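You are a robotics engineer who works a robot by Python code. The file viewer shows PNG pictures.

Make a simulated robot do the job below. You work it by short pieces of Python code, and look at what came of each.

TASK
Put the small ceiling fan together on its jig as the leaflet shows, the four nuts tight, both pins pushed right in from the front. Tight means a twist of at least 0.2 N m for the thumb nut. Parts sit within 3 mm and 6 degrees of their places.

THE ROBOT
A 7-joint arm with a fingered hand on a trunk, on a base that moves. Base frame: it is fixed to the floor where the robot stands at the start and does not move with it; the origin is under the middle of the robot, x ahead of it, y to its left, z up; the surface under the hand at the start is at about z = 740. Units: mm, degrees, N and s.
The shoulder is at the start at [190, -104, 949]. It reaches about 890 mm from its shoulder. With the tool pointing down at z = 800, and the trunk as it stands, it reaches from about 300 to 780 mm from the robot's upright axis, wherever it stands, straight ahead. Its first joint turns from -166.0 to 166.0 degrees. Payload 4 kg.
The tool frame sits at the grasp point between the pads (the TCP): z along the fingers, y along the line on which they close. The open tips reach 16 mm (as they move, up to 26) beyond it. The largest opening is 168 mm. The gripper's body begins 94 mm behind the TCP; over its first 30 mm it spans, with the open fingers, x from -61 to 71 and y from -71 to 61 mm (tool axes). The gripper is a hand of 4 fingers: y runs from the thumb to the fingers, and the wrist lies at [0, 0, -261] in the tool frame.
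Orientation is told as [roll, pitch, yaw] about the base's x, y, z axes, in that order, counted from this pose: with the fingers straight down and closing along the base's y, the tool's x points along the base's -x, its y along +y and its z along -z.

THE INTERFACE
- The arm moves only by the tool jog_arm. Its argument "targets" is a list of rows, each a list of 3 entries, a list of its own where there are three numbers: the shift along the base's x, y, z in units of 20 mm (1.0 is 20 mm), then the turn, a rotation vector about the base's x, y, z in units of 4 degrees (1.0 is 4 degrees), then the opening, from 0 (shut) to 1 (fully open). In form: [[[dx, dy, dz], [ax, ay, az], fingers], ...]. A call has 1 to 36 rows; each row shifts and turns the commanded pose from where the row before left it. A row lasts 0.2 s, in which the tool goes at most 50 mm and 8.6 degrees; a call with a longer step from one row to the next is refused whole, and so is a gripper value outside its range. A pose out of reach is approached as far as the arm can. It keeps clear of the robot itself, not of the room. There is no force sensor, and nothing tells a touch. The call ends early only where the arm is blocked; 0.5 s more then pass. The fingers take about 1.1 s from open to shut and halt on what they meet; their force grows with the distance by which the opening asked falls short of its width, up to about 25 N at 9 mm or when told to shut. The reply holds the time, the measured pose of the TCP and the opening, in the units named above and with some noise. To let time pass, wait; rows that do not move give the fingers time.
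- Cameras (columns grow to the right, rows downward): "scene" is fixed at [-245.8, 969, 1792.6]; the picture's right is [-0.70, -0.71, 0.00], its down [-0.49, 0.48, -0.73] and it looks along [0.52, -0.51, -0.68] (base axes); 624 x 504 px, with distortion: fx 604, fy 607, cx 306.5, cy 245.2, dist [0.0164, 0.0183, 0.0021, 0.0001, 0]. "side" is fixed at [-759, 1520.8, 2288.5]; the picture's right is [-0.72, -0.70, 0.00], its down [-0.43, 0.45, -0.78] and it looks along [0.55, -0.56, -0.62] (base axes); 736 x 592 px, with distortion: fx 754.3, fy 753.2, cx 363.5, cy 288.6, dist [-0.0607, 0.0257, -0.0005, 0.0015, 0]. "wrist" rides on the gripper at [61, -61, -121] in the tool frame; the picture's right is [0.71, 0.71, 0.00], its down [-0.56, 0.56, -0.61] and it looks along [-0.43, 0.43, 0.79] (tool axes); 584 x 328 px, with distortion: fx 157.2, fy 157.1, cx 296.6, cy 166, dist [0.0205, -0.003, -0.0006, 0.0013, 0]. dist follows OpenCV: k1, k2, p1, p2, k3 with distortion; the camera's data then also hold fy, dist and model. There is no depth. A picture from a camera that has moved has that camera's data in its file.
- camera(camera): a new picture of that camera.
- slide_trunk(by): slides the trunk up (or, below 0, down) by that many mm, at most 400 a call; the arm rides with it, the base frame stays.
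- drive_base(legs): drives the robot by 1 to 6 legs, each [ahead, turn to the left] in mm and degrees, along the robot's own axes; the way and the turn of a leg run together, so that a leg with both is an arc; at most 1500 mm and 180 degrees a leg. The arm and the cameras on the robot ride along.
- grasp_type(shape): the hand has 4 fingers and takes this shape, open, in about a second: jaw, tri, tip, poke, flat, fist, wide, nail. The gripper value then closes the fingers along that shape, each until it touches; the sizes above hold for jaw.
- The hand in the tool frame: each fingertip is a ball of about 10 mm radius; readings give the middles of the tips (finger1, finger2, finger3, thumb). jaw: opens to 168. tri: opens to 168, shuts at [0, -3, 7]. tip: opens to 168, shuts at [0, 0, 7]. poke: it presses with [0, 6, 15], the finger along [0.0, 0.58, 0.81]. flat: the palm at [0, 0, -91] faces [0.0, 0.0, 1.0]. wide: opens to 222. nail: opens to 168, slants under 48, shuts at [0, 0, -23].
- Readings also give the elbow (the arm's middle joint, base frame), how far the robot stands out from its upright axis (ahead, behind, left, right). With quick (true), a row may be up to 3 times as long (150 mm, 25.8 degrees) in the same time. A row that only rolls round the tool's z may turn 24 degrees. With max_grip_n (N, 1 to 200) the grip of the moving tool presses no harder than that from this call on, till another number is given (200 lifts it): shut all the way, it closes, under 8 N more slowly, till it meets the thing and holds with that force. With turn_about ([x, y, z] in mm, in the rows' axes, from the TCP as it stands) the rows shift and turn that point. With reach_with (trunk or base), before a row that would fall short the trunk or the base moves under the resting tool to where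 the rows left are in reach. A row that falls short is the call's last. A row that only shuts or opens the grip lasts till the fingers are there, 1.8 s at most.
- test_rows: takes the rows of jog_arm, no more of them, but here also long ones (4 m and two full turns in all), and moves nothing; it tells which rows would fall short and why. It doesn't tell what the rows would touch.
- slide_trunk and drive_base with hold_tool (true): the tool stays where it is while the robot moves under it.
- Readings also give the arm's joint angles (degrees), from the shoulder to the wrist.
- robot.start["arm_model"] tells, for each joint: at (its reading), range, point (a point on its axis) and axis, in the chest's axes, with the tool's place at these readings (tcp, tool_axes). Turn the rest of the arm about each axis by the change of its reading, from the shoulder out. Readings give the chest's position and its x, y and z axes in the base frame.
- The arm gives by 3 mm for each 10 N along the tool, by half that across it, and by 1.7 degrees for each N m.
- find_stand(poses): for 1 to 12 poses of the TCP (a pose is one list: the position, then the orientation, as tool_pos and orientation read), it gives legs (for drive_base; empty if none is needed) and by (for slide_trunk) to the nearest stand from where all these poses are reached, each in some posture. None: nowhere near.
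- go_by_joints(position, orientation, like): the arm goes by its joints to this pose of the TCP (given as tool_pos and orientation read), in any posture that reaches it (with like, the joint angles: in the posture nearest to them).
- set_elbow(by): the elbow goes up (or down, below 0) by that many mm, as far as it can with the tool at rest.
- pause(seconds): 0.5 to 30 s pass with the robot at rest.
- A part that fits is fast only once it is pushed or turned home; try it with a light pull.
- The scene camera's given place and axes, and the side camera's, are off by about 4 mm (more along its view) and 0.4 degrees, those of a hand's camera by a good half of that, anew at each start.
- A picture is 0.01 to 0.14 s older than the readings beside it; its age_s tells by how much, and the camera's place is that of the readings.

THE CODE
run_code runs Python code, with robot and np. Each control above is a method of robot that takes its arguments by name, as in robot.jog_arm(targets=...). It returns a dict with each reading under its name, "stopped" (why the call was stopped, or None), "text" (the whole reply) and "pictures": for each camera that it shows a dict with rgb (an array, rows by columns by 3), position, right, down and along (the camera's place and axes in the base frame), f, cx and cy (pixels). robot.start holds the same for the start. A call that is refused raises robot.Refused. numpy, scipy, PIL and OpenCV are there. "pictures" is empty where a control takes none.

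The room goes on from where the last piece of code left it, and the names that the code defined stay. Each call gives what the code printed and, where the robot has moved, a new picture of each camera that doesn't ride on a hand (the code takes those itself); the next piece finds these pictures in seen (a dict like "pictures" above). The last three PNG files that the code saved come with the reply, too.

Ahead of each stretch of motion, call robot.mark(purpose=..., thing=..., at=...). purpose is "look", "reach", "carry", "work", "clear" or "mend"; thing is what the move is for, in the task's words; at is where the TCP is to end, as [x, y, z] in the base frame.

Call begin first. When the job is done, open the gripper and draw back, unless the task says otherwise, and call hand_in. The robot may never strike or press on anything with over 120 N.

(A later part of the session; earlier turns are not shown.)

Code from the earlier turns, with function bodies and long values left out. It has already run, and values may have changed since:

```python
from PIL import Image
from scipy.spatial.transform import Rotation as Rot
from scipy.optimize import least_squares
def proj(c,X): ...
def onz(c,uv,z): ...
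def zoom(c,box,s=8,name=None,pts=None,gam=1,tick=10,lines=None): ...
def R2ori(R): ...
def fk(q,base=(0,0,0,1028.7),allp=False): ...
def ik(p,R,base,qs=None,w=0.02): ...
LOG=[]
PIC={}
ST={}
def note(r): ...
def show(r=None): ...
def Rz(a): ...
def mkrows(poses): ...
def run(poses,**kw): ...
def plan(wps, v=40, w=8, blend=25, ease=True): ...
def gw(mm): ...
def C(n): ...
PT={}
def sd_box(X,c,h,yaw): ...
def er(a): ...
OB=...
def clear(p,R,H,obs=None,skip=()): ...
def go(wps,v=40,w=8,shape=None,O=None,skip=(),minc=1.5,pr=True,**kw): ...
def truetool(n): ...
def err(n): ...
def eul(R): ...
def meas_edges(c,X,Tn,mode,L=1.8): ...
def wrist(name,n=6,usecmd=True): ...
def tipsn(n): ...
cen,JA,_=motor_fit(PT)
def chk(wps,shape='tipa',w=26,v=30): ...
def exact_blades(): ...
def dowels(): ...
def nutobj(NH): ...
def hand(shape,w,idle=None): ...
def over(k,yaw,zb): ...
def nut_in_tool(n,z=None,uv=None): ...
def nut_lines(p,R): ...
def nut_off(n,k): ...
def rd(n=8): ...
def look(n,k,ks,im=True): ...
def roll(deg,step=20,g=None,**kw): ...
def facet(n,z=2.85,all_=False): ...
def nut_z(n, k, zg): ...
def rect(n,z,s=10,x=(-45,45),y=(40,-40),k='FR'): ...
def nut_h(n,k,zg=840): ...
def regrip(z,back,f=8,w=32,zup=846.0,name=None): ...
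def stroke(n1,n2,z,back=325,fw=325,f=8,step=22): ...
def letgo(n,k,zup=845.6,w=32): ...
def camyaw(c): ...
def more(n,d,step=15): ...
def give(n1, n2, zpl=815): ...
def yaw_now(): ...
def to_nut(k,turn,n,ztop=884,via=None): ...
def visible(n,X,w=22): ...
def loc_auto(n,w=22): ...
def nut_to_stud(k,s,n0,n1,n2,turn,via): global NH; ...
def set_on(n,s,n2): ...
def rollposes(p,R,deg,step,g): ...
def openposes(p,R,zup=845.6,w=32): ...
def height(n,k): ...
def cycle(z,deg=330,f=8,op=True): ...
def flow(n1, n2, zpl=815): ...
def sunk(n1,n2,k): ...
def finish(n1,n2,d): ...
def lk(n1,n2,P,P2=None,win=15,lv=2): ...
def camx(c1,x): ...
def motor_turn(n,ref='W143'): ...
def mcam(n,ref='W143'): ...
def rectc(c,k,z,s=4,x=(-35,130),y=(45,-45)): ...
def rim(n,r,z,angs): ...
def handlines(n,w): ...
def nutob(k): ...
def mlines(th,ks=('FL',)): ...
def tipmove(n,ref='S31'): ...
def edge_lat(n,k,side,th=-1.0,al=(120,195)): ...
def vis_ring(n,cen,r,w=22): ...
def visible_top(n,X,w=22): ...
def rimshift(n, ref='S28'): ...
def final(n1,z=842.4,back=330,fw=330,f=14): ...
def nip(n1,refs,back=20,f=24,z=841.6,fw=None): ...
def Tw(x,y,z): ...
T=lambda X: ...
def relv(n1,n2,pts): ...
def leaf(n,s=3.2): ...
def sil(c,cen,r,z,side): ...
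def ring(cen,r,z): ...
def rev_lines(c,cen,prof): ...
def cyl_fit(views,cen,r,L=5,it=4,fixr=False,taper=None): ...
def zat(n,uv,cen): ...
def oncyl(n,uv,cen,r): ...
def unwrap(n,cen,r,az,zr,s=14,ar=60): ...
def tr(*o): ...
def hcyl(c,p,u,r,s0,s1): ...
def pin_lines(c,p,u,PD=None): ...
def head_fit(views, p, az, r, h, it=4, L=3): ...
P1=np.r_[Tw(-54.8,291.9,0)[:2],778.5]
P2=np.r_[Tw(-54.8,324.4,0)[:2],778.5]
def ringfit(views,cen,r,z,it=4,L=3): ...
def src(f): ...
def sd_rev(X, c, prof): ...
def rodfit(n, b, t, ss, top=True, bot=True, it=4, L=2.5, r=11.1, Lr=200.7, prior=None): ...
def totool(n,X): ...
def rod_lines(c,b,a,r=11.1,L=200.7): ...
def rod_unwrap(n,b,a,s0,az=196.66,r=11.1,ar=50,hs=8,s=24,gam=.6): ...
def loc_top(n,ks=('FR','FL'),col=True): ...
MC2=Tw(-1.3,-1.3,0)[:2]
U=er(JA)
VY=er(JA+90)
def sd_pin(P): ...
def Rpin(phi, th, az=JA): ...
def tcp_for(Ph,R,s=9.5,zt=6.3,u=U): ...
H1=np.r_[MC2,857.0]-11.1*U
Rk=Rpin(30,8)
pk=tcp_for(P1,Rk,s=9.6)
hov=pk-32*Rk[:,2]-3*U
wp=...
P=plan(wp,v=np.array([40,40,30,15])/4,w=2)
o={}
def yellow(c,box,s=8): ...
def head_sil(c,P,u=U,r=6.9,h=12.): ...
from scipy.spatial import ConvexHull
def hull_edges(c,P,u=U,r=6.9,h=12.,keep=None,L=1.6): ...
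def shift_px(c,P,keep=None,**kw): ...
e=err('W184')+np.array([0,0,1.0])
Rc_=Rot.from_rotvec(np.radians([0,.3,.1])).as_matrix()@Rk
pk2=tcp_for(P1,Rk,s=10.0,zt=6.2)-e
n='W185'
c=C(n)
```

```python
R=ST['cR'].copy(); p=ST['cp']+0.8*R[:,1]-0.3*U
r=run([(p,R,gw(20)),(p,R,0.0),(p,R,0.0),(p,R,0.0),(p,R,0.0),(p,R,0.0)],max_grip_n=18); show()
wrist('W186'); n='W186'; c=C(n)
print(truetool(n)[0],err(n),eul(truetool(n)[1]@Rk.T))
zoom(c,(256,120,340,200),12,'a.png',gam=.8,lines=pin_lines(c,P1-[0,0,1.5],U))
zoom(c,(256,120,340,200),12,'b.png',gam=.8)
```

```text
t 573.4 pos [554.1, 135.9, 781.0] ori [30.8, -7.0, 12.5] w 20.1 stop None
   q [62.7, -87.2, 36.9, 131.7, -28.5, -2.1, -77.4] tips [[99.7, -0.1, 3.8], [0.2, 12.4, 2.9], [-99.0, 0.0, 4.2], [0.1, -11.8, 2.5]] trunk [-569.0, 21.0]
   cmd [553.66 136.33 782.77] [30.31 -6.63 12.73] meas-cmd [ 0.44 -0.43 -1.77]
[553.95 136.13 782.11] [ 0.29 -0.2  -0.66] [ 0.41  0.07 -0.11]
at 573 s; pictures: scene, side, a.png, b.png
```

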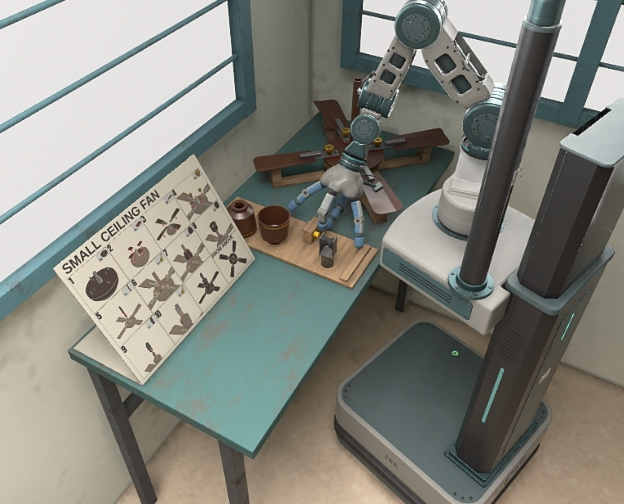

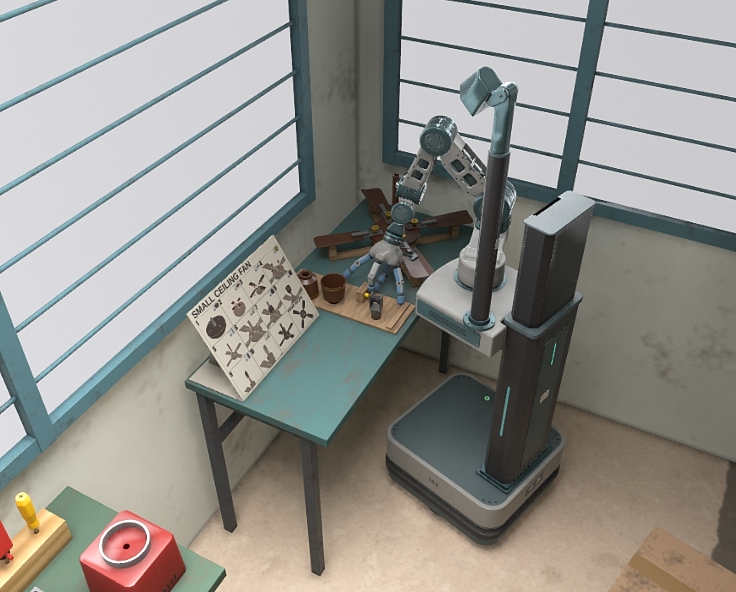

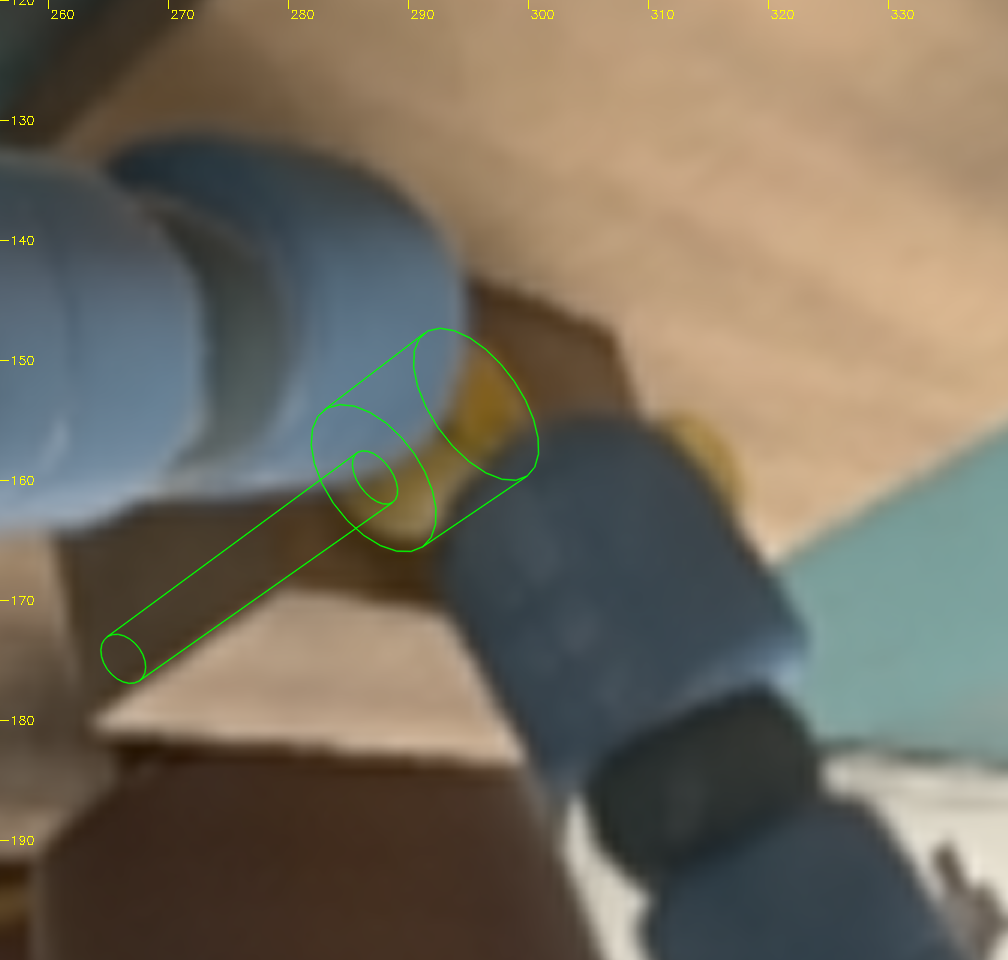

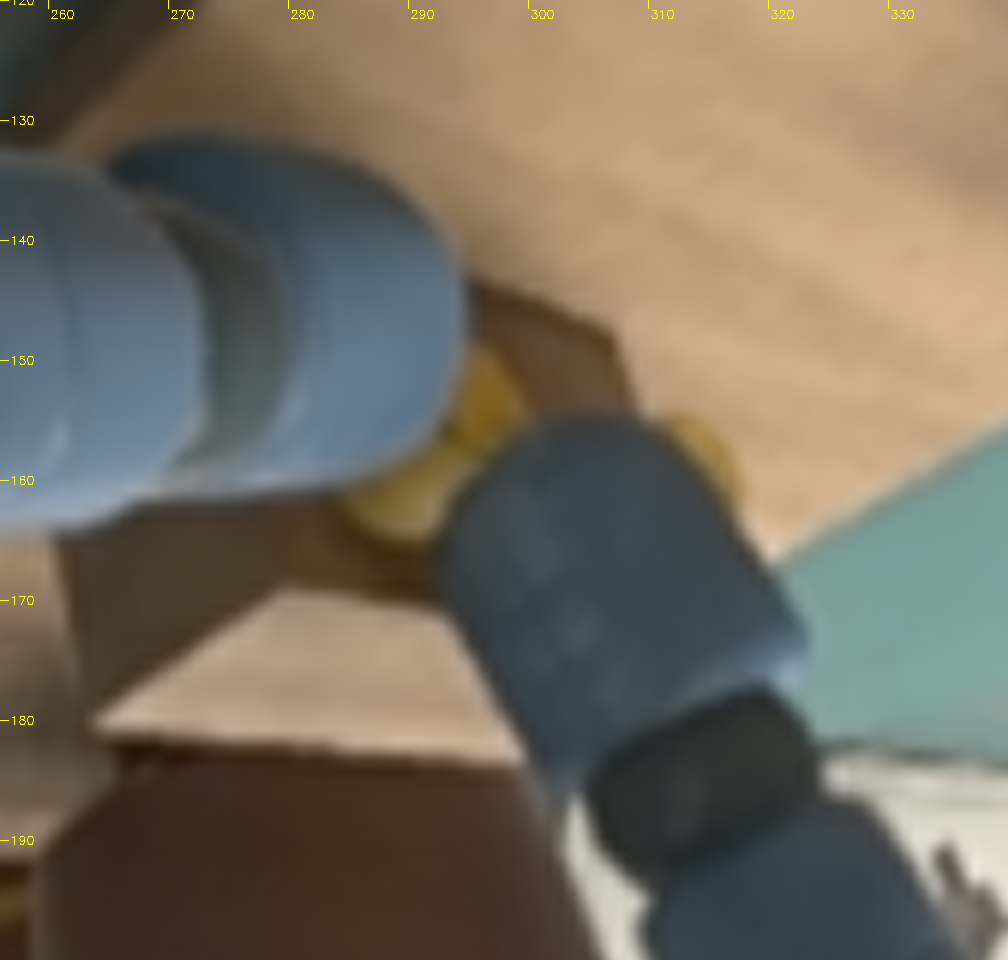

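```python
last=None
for L in LOG:
    if L.get('shape')=='tip' and 'fingertips' in L:
        f=np.array(L['fingertips'])
        if f[1,1]-f[3,1]<45:
            s=(tuple(f[1]),tuple(f[3]))
            if s!=last: print(L['time_s'],L['grip_width'],f[1],f[3],f[0])
            last=s
c=C('W186'); p,R=truetool('W186')
def ballcirc(c,X,r):
    d=X-c['position']; d/=np.linalg.norm(d); a=np.cross(d,[0,0,1.]); a/=np.linalg.norm(a); b=np.cross(d,a); return np.array([X+r*(np.cos(t)*a+np.sin(t)*b) for t in np.radians(range(0,361,10))])
zoom(c,(256,120,340,200),12,'a.png',gam=.8,lines=[ballcirc(c,X,9.3) for X in tipsn('W186')[[1,3]]])
c=C('W185');zoom(c,(256,120,340,200),12,'b.png',gam=.8,lines=[ballcirc(c,X,9.3) for X in tipsn('W185')[[1,3]]]);
```

```text
138.2 0.0 [0.1 7.7 6.7] [-0.6 -5.1  7.1] [113.1  -0.3  -3.7]
192.6 25.3 [ 0.3 23.1  6.4] [ -0.4 -20.1   6.2] [112.1  -0.1  -3. ]
195.9 25.2 [-0.3 22.2  6.1] [ -0.4 -20.    7.5] [97.   0.5  5.4]
198.1 25.2 [ 0.  22.9  6.1] [ -0.4 -20.    7.5] [97.   0.5  5.4]
207.7 25.1 [ 1.3 21.9  6.6] [ -0.4 -20.    7.5] [97.   0.5  5.4]
257.5 25.5 [-0.5 20.2  4.6] [  0.1 -21.2   6. ] [112.    0.3  -3.3]
262.4 25.8 [ 0.1 20.9  6.1] [  0.  -22.1   5.2] [112.    0.   -3.2]
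274.1 26.3 [-0.5 20.1  5.3] [  0.  -22.1   5.2] [98.7 -0.9  5.2]
277.6 24.0 [ 0.3 20.8  7. ] [  0.6 -21.1   5.2] [96.9  0.4  5.2]
569.6 24.9 [ 1.  19.3  5.5] [ -0.4 -21.6   6.3] [122.4  -0.3 -11.1]
571.3 24.8 [-0.9 20.5  5.8] [ -0.1 -21.8   7.8] [123.8   0.4 -13. ]
573.4 20.1 [ 0.2 12.4  2.9] [  0.1 -11.8   2.5] [99.7 -0.1  3.8]
at 573 s; pictures: a.png, b.png
```

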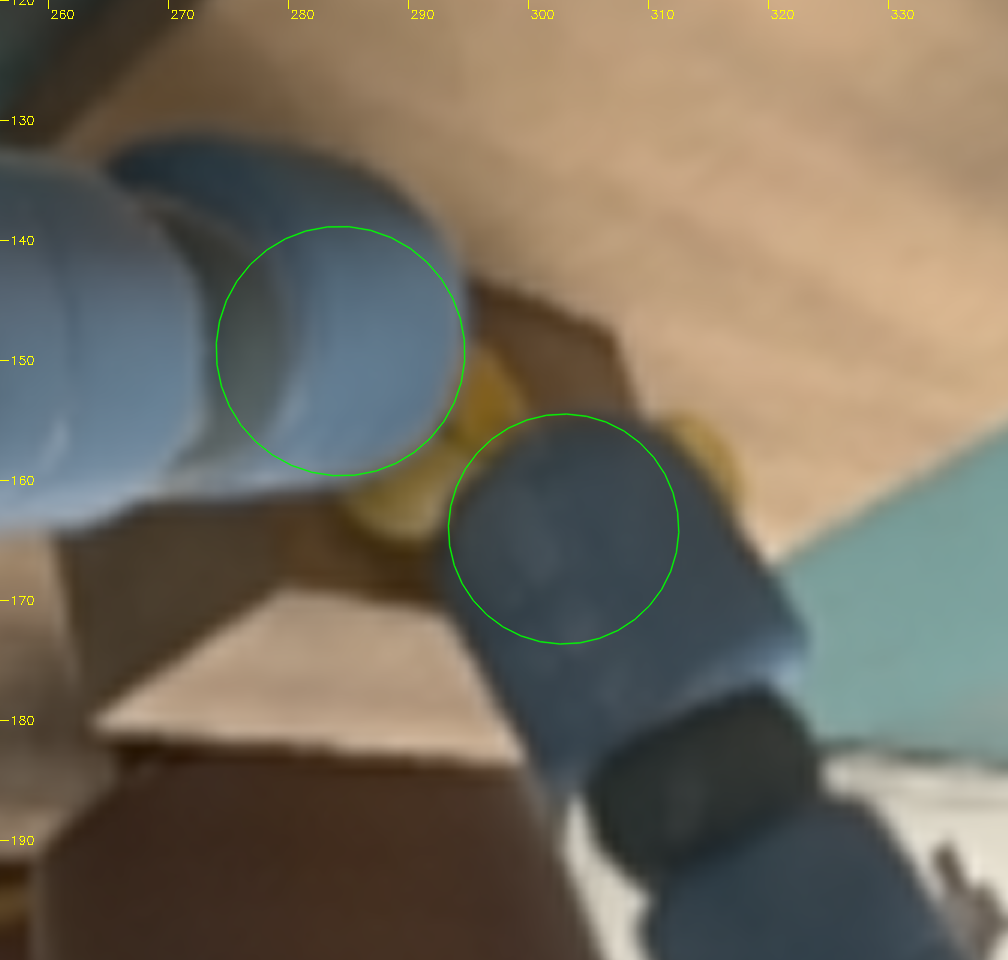

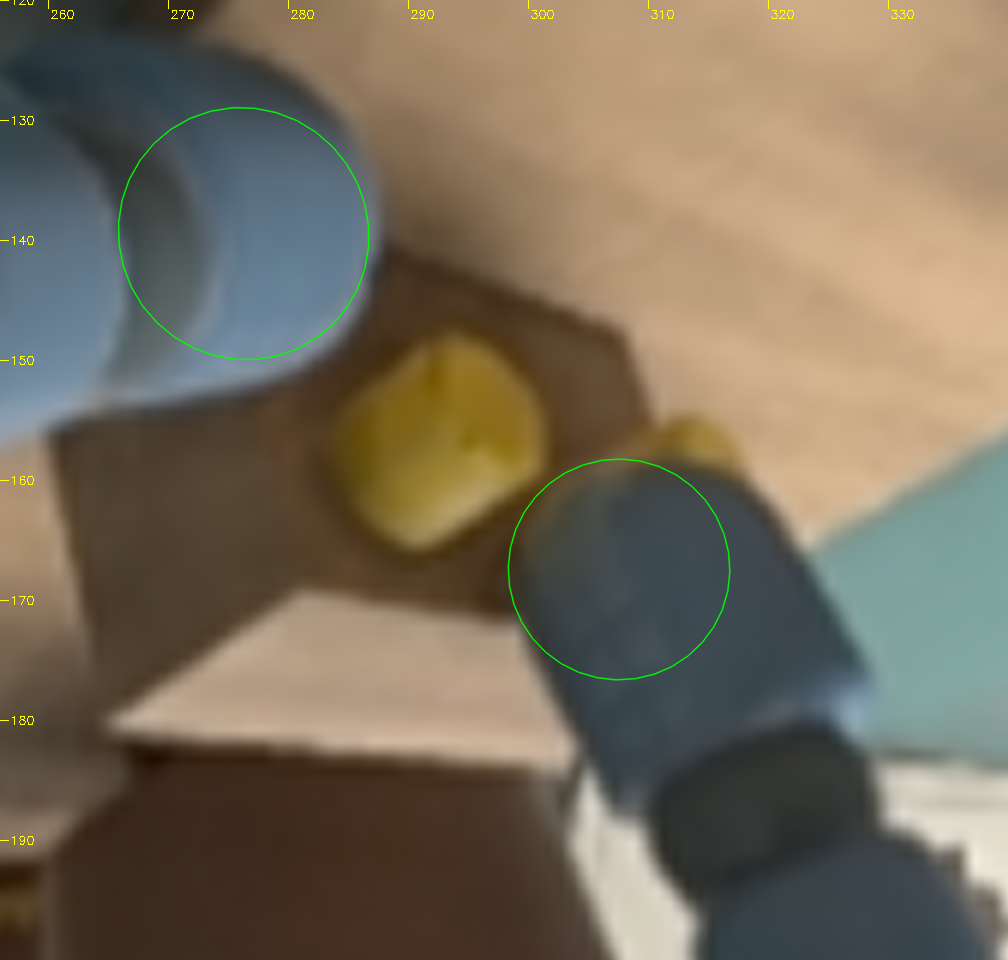

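```python
R=ST['cR'].copy(); p0=ST['cp'].copy(); p=p0+2.4*R[:,2]-0.5*U
r=run([(p0,R,gw(23)),(p0+.5*(p-p0),R,gw(23)),(p,R,gw(23)),(p,R,0.0),(p,R,0.0),(p,R,0.0),(p,R,0.0),(p,R,0.0)],max_grip_n=12); show()
wrist('W187'); n='W187'; c=C(n)
print(truetool(n)[0],err(n),eul(truetool(n)[1]@Rk.T)); print('head in tool',totool(n,P1-9.6*U-[0,0,1.5]))
zoom(c,(256,120,340,200),12,'a.png',gam=.8,lines=pin_lines(c,P1-[0,0,1.5],U)+[ballcirc(c,X,9.3) for X in tipsn(n)[[1,3]]])
zoom(c,(256,120,340,200),12,'b.png',gam=.8);
```

```text
t 575.4 pos [552.6, 137.1, 780.1] ori [30.8, -6.9, 12.5] w 20.5 stop None
   q [62.6, -87.4, 37.2, 131.8, -28.4, -2.5, -77.4] tips [[99.7, -0.1, 3.8], [0.0, 13.1, 2.9], [-99.0, 0.0, 4.2], [0.1, -13.1, 4.5]] trunk [-569.0, 21.0]
   cmd [553.15 137.42 780.71] [30.31 -6.63 12.73] meas-cmd [-0.55 -0.32 -0.61]
[552.65 137.52 780.41] [-0.5   0.09 -0.31] [ 0.37  0.06 -0.06]
head in tool [-1.02 -0.34  3.93]
at 575 s; pictures: scene, side, a.png, b.png
```

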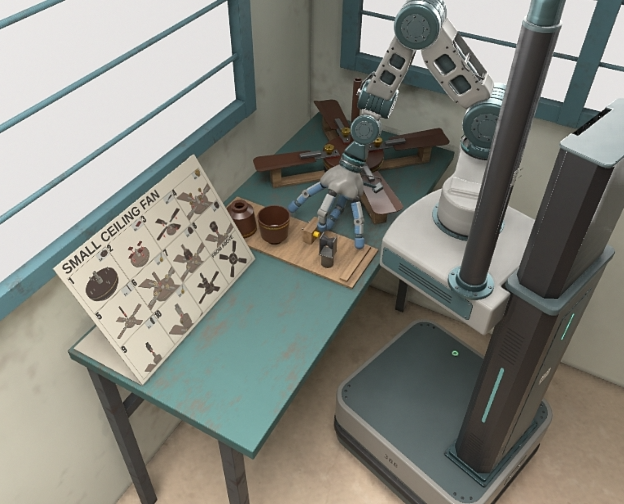

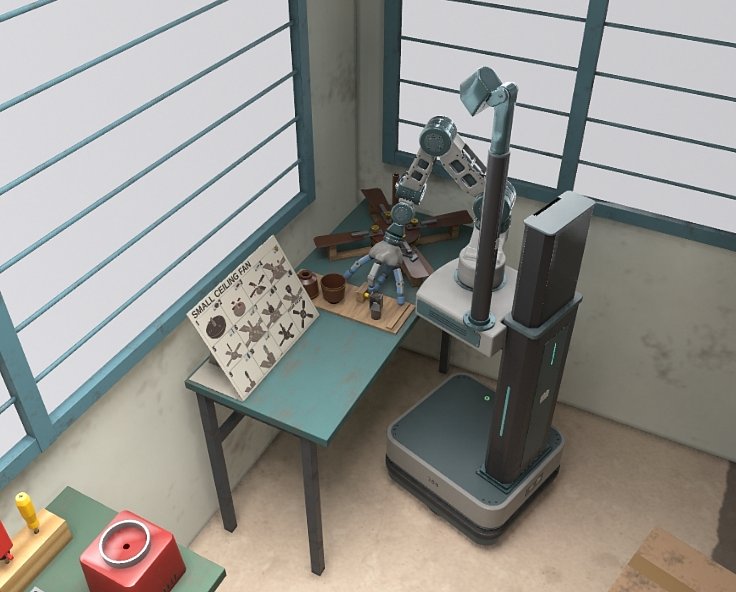

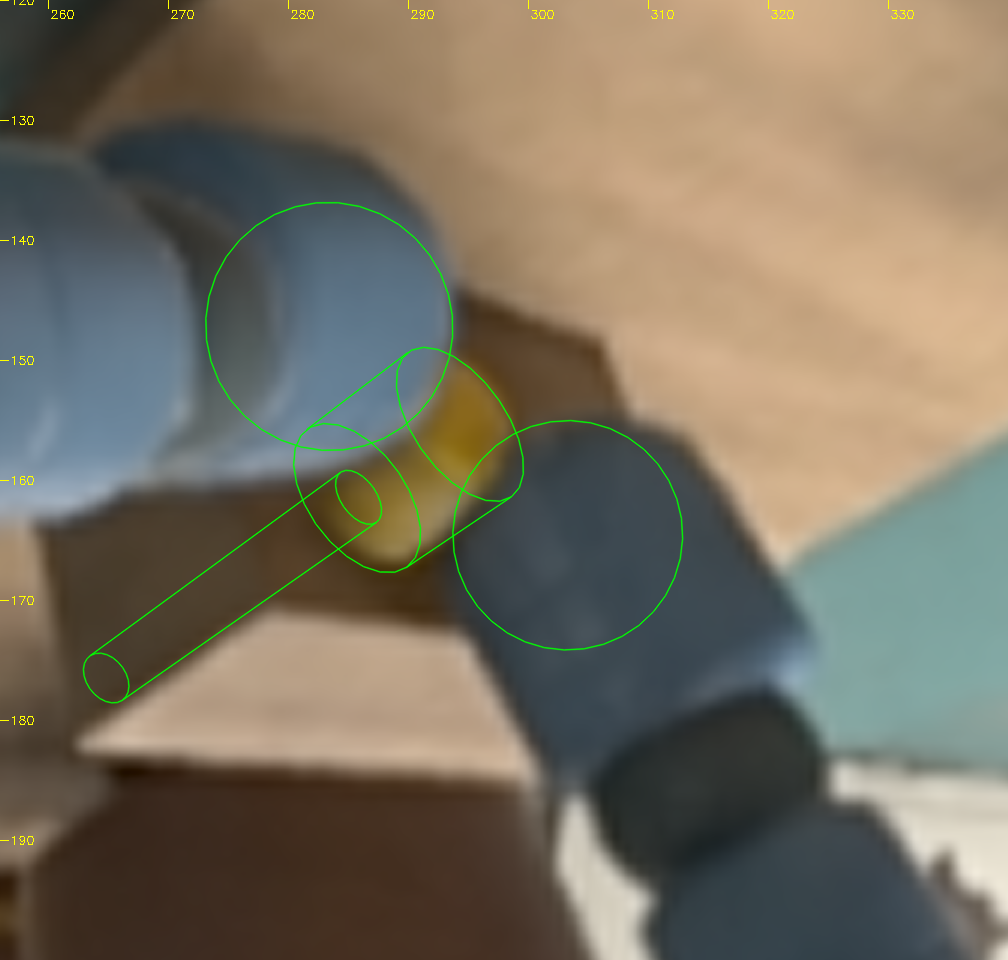

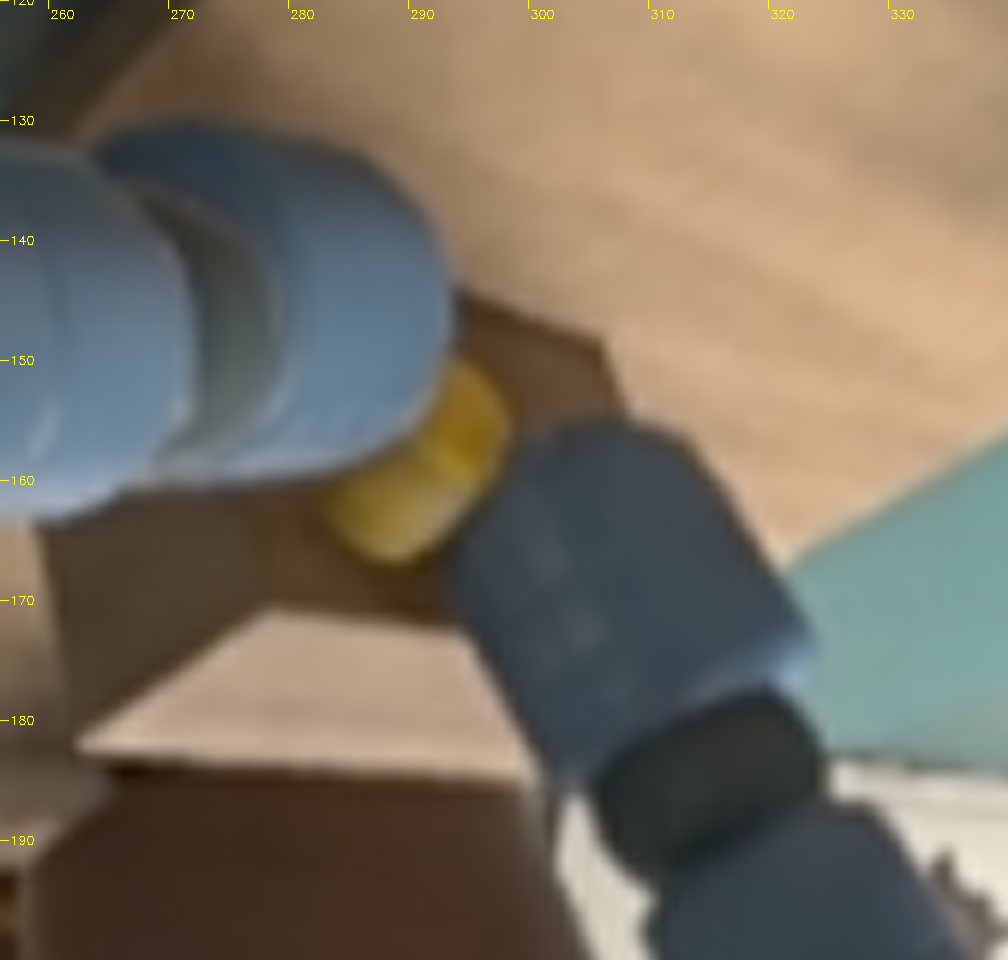

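```python
print([T(x) for x in tipsn('W187')])
for k in ['g1a','g1e','g1d','g1s','trayFR']: print(k,T(PT[k]))
zoom(C('W184'),(340,0,470,130),7,'a.png',gam=.8)
zoom(C('W187'),(340,0,584,170),5,'b.png',gam=.8)
zoom(C('W179'),(440,0,584,100),7,'c.png',gam=.8);
```

```text
[array([-164.1,  299.2,  765.1]), array([-65.5, 303. , 784.6]), array([ 32.6, 285.3, 788.8]), array([-65.4, 281.3, 769.9])]
g1a [-207.   275.7  761.6]
g1e [-164.5  276.1  761.6]
g1d [-199.3  289.4  761.6]
g1s [-179.4  289.8  761.7]
trayFR [-208.4  270.5  744.7]
at 575 s; pictures: a.png, b.png, c.png
```

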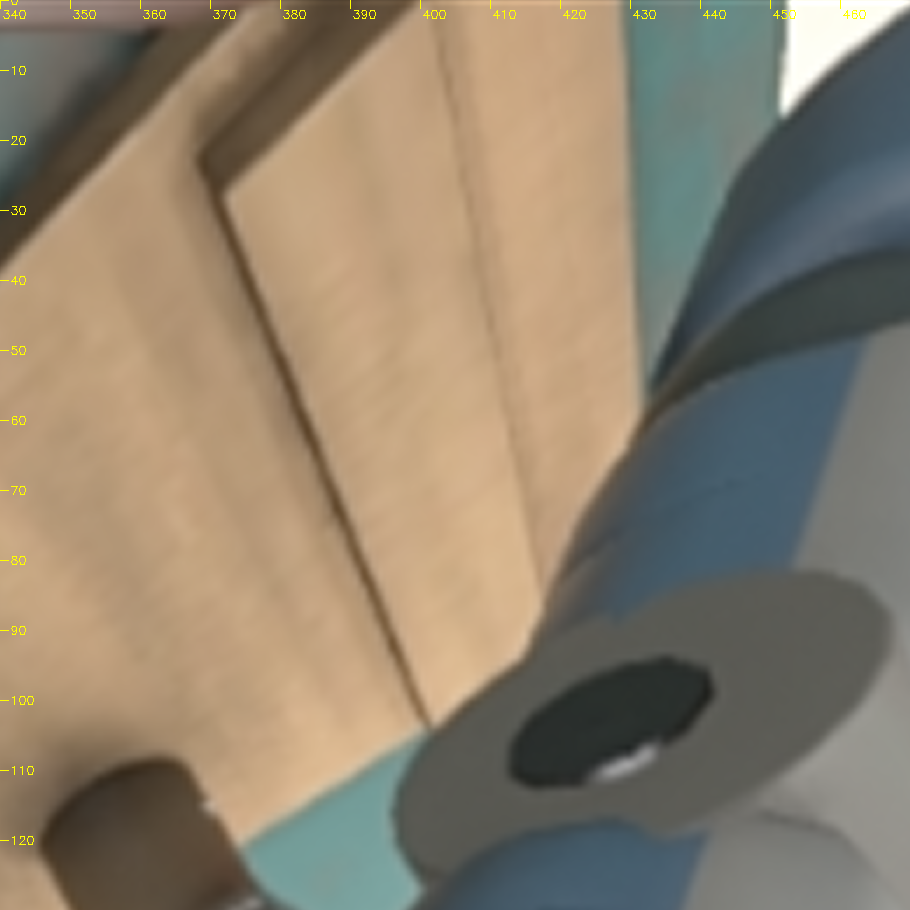

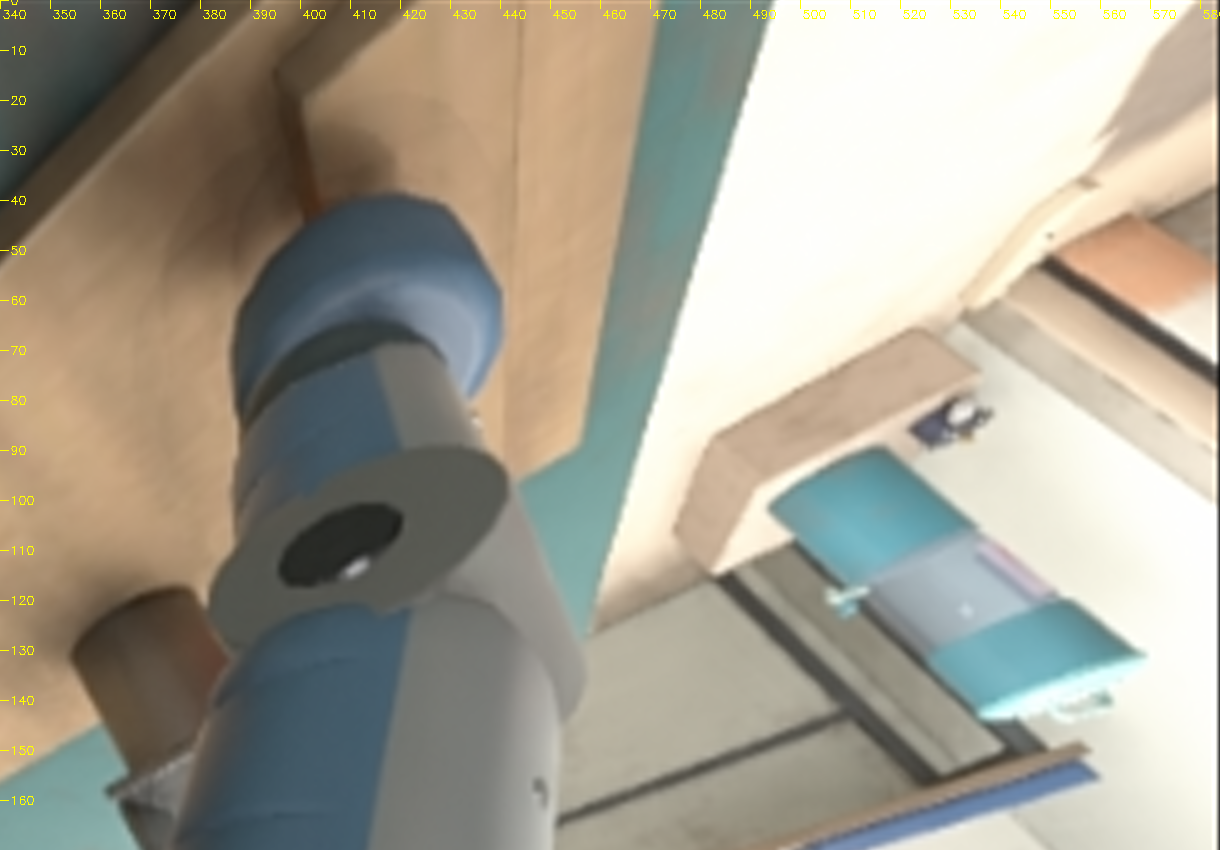

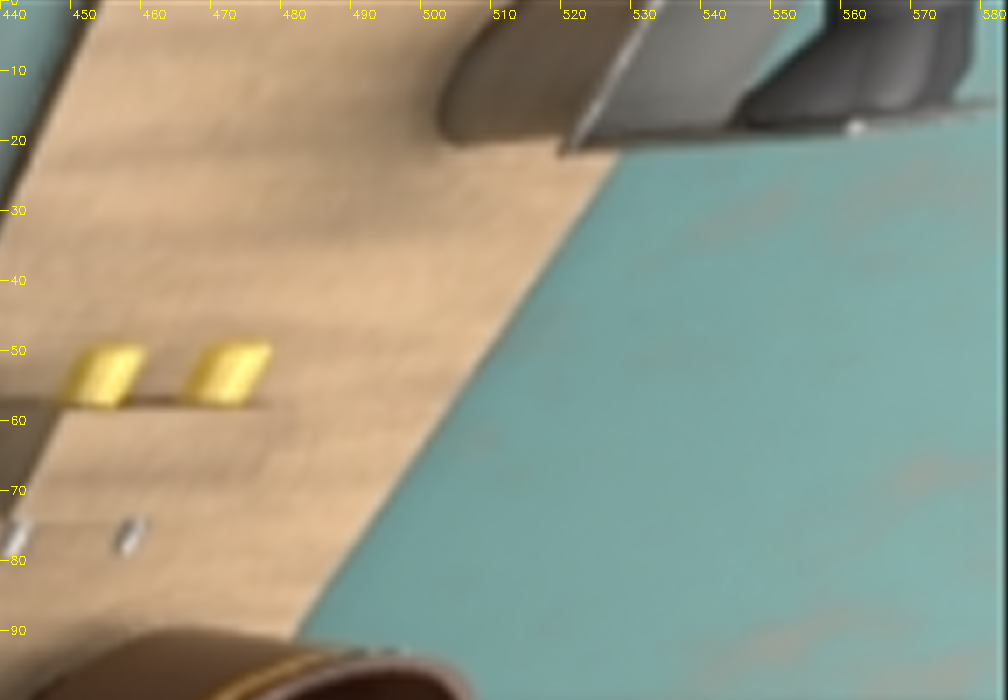

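```python
X=tr(('W184',(371.8,27.8)),('W187',(400.2,19.8)))
B=tr(('W184',(368.3,22.8)),('W187',(394.8,14.3)))
print(T(onz(C('W184'),np.array([368.3,22.8]),748.5)),T(onz(C('W187'),np.array([394.8,14.3]),748.0)))
print(T(zat('W184',np.array([371.8,27.8]),onz(C('W184'),np.array([368.3,22.8]),748.5))),T(zat('W187',np.array([400.2,19.8]),onz(C('W187'),np.array([394.8,14.3]),748.0))))
for uv in [(402.5,5),(416,80)]: print(T(onz(C('W184'),np.array(uv,float),X[2])))
c=C('W187'); zoom(c,(370,0,470,100),9,'a.png',gam=.8,lines=[ballcirc(c,tipsn('W187')[0],9.3)]);
```

```text
[453.41  97.15 752.79] [-172.6  280.1  752.8] 0.95
[453.52  96.68 747.07] [-172.6  279.6  747.1] 0.48
[-172.3  278.6  748.5] [-172.4  278.5  748. ]
[-172.1  278.6  754.9] [-172.4  278.5  753.9]
[-192.7  285.2  752.8]
[-192.5  381.6  752.8]
at 575 s; pictures: a.png
```

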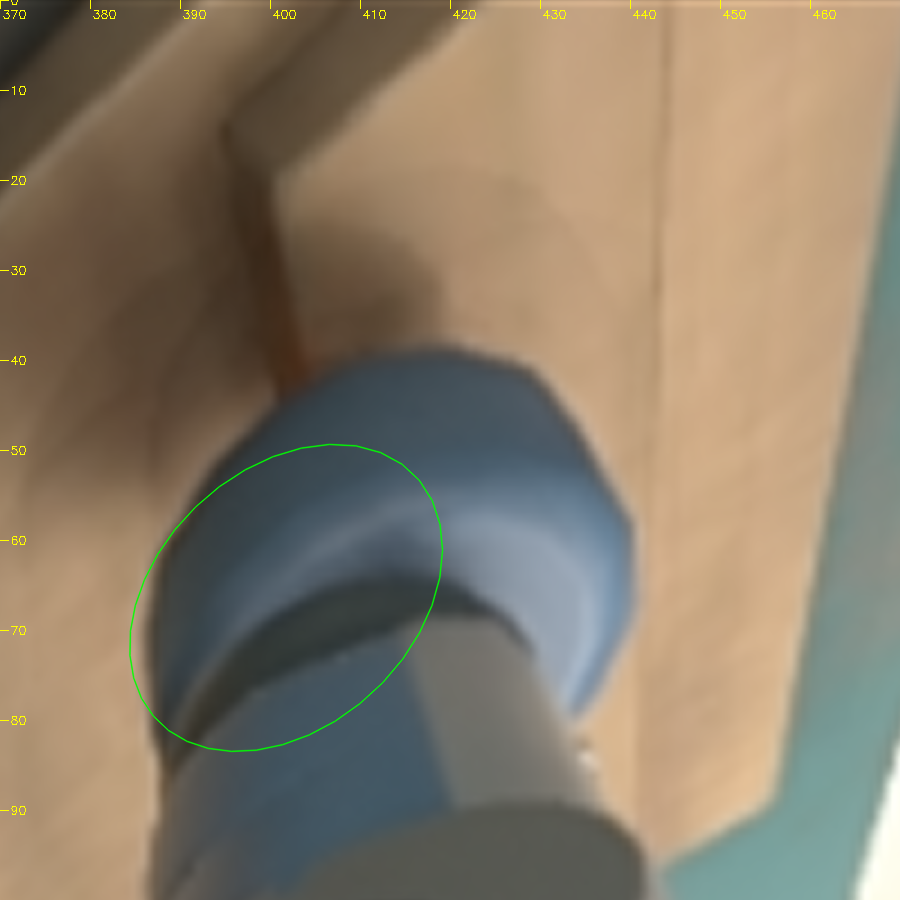

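```python
OB['rail']=lambda X:sd_box(X,Tw(-182.5,350,745),np.array([10,71,9]),JA)
ST['held']=8
p=ST['cp'].copy()
wp=[(p-12*U,None,None),(p-38.5*U+[0,0,.3],None,None),(p-40*U+[0,0,35],None,None)]
print(chk(wp,'tipc',8,v=[4,7,15]))
robot.mark(purpose='carry',thing='first yellow pin',at=[float(x) for x in tcp_for(H1,Rpin(-34,8))])
HT187=totool('W187',P1-[0,0,1.5]); UT187=U@truetool('W187')[1]
r=go(wp,v=[4,7,15])
wrist('W188'); n='W188'; c=C(n); p,R=truetool(n)
zoom(c,(246,130,320,195),14,'a.png',gam=.7,lines=pin_lines(c,p+R@HT187,R@UT187))
zoom(c,(246,130,320,195),14,'b.png',gam=.7);
```

```text
[('block', 0.4), ('rail', 1.9), ('pin2', 3.4), ('tray', 8.9), ('bladeFL', 12.8)]
t 578.3 pos [513.0, 126.2, 814.4] ori [30.2, -7.1, 12.5] w 20.4 stop None
   q [72.2, -98.7, 28.1, 136.3, -27.6, 0.9, -73.8] tips [[98.5, 0.1, 4.4], [0.0, 13.1, 2.9], [-97.2, 0.4, 5.3], [0.1, -13.1, 4.5]] trunk [-569.0, 21.0]
   cmd [514.83 125.96 815.71] [30.31 -6.63 12.73] meas-cmd [-1.83  0.24 -1.31]
at 578 s; pictures: scene, side, a.png, b.png
```

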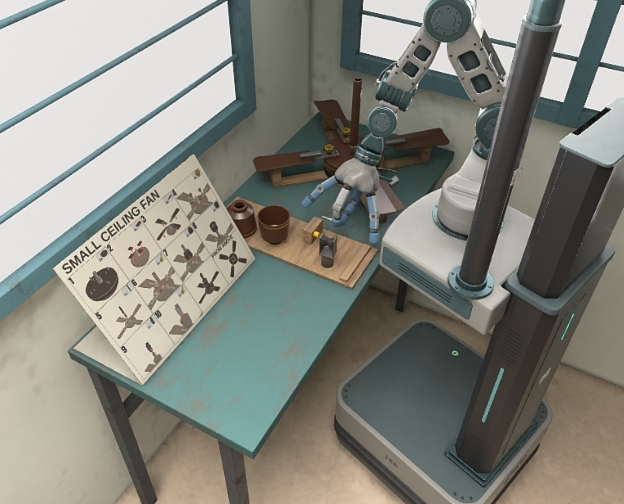

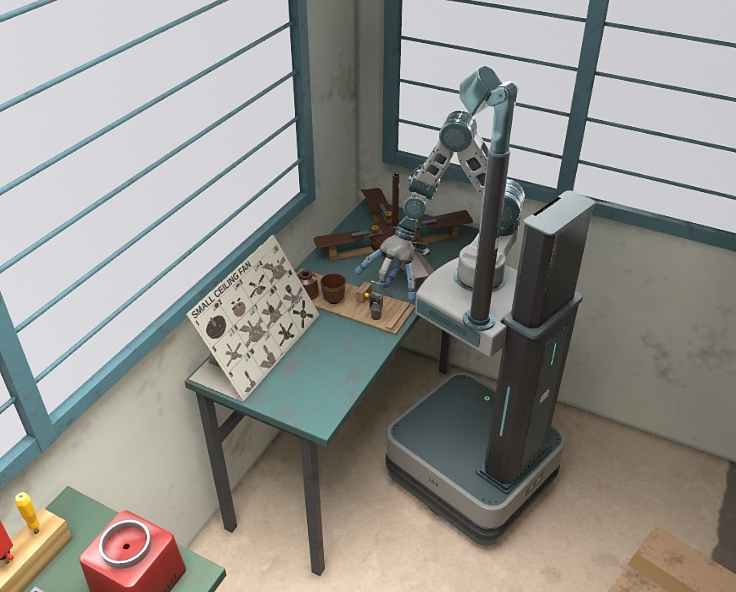

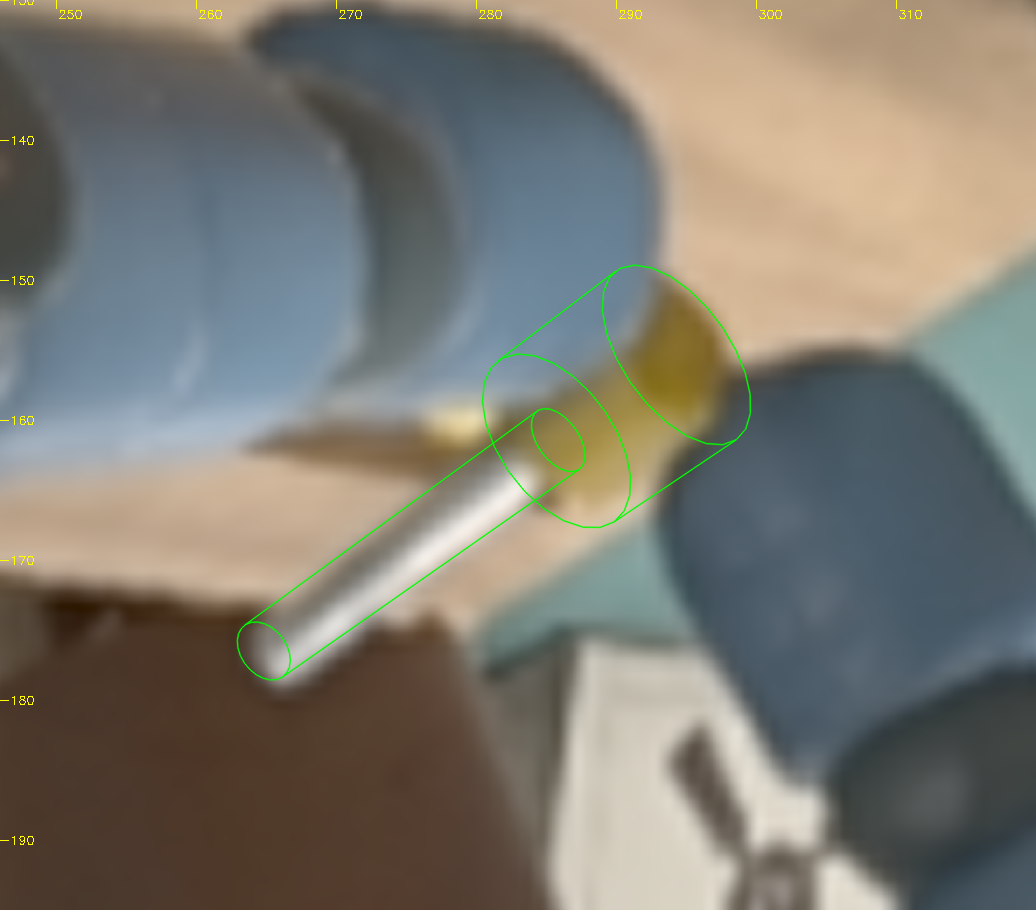

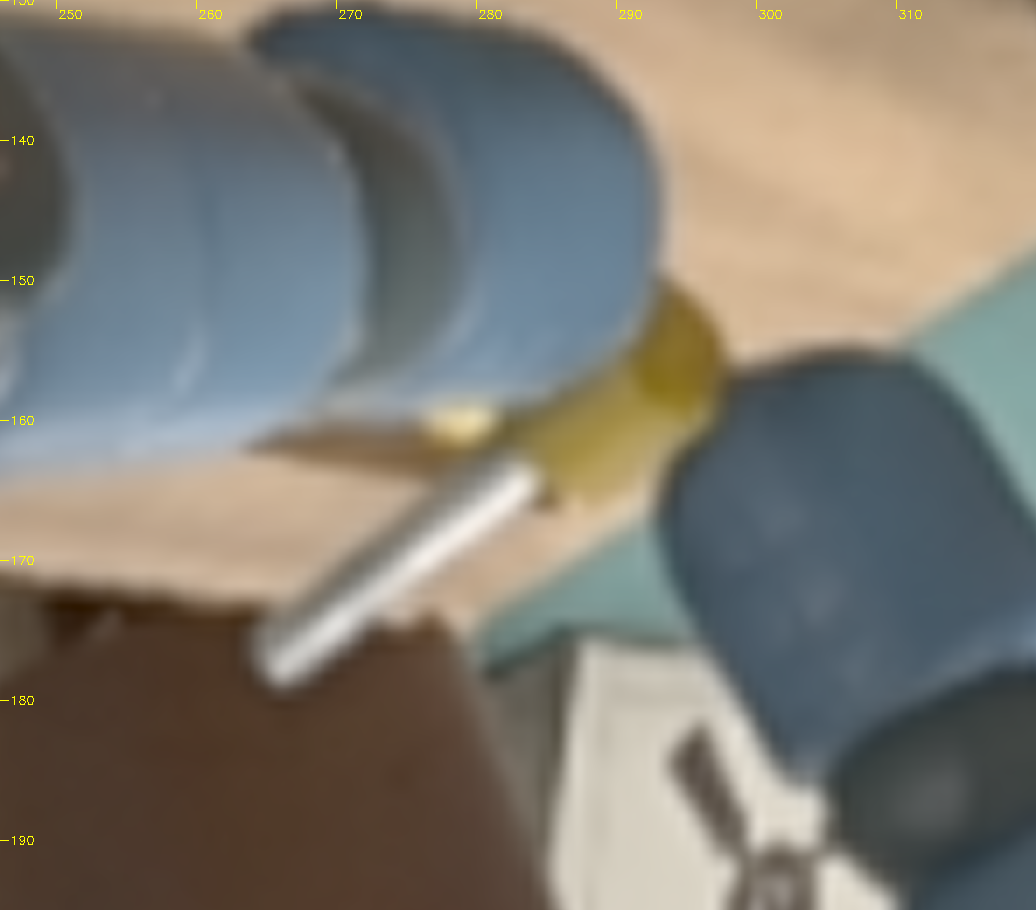

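```python
AZ=16.1; U2=er(AZ); V2=er(AZ+90)
ST['tobj']=np.array([np.r_[HT187+s*UT187,2.5] for s in np.linspace(2,32.5,9)])
def align(R,uT,u):
    a=R@uT; ax=np.cross(a,u); return Rot.from_rotvec(ax/np.linalg.norm(ax)*np.arcsin(np.linalg.norm(ax))).as_matrix()@R
Ri=align(Rpin(-34,8,AZ),UT187,U2); print(R2ori(Ri))
H1=np.r_[MC2,857.0]-11.1*U2
def pin_tcp(Hh,R,gap,HT=None): return Hh-(34.5+gap)*U2-R@(HT187 if HT is None else HT)
pre=pin_tcp(H1,Ri,6.5); print(pre,T(pre))
wp=[(Tw(-100,270,865),Rpin(18,8),None),(Tw(-72,130,905),Rpin(-24,8),None),(pre+45*V2+[0,0,22],Ri,None),(pre+12*V2+[0,0,5],None,None),(pre,None,None)]
vv=[25,30,25,15,7]
print(chk(wp,'tipc',8,v=vv))
print(robot.test_rows(targets=mkrows(plan(wp+[(pre+42*U2,None,None)],v=vv+[20],w=8.4)))['text'])
q=np.array(ST['r']['joint angles']); base=(183.3,0.9,0.05,1085)
for p_,R_,g_ in plan(wp,v=vv,w=8.4)[::2]:
    q,e=ik(p_,R_,base,q); pts=fk(q,base,True); print(q.round(0),round(e,1),T(pts[3]).round(0),T(pts[5]).round(0))
```

```text
[-34.27  -6.7   20.61]
[ 636.74 -138.57  859.92] [-64.5   1.7 859.9]
[('rod', 6.0), ('nFL', 9.2), ('shaft', 9.3), ('block', 23.7), ('stud1', 25.5), ('bladeFL', 31.8)]
every row is in reach
fingertips at the last pose, as now bent (base frame): [[587.0, -164.0, 844.0], [674.0, -118.0, 851.0], [768.0, -96.0, 868.0], [681.0, -140.0, 865.0]]
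[  71. -100.   24.  136.  -25.    5.  -71.] 0.0 [-257.  111. 1309.] [-140.  167. 1057.]
[  69. -106.   12.  135.  -12.   20.  -63.] 0.0 [-305.  113. 1334.] [-134.  193. 1117.]
[  64. -109.    8.  132.    6.   33.  -65.] 0.0 [-311.  119. 1340.] [-123.  212. 1142.]
[  58. -111.    9.  132.   26.   41.  -71.] 0.0 [-295.  134. 1338.] [-112.  230. 1145.]
[  56. -109.   13.  133.   35.   38.  -76.] 0.0 [-276.  146. 1332.] [-105.  219. 1125.]
[  57. -106.   19.  134.   39.   32.  -80.] 0.0 [-255.  152. 1322.] [-100.  193. 1098.]
[  60. -103.   21.  135.   38.   27.  -82.] 0.0 [-247.  145. 1316.] [-100.  167. 1083.]
[  61. -101.   23.  135.   38.   23.  -84.] 0.0 [-242.  139. 1313.] [-100.  150. 1075.]
at 578 s; pictures: scene, side
```

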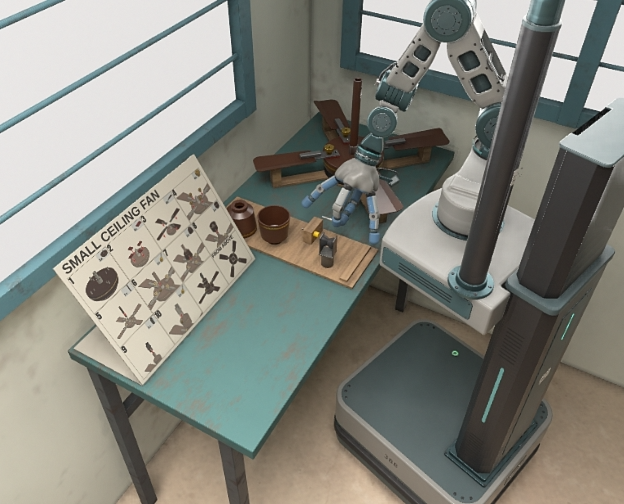

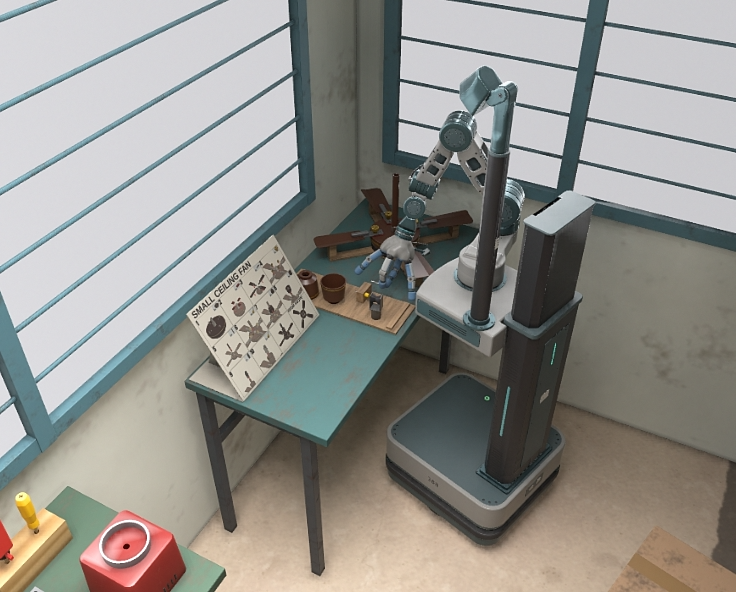

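```python
r=go(wp,v=vv,w=8.4)
wrist('W189'); n='W189'; c=C(n); p,R=truetool(n)
def hole_ring(cen,z,az=AZ,r=11.1,rh=3.):
    u=er(az); v=er(az+90); return np.array([np.r_[cen[:2],z]+rh*np.cos(t)*v+[0,0,rh*np.sin(t)]-u*np.sqrt(r*r-(rh*np.cos(t))**2) for t in np.radians(range(0,361,15))])
L=pin_lines(c,p+R@HT187,R@UT187)+[hole_ring(MC2,857.0),ring(MC2,13,834.4)]+rod_lines(c,np.r_[MC2,834.4],np.array([0,0,1.]))+[ring(PT['N'+k],13,837.9) for k in ['FR','FL','BL','BR']]
zoom(c,(220,130,320,230),10,'a.png',gam=.7,lines=L)
zoom(c,(236,150,296,205),17,'b.png',gam=.7)
Image.fromarray(PIC[n]['rgb']).resize((1168,656),Image.BICUBIC).save('c.png')
```

```text
t 581.9 pos [635.3, -139.4, 859.0] ori [-34.3, -6.9, 20.7] w 20.1 stop None
   q [60.8, -100.0, 22.7, 136.1, 37.5, 21.9, -83.6] tips [[98.5, 0.1, 4.4], [-0.2, 11.9, 3.3], [-97.2, 0.4, 5.3], [0.1, -13.1, 4.5]] trunk [-569.0, 21.0]
   cmd [ 636.74 -138.57  859.92] [-34.27  -6.7   20.61] meas-cmd [-1.44 -0.83 -0.92]
at 582 s; pictures: scene, side, a.png, b.png, c.png
```

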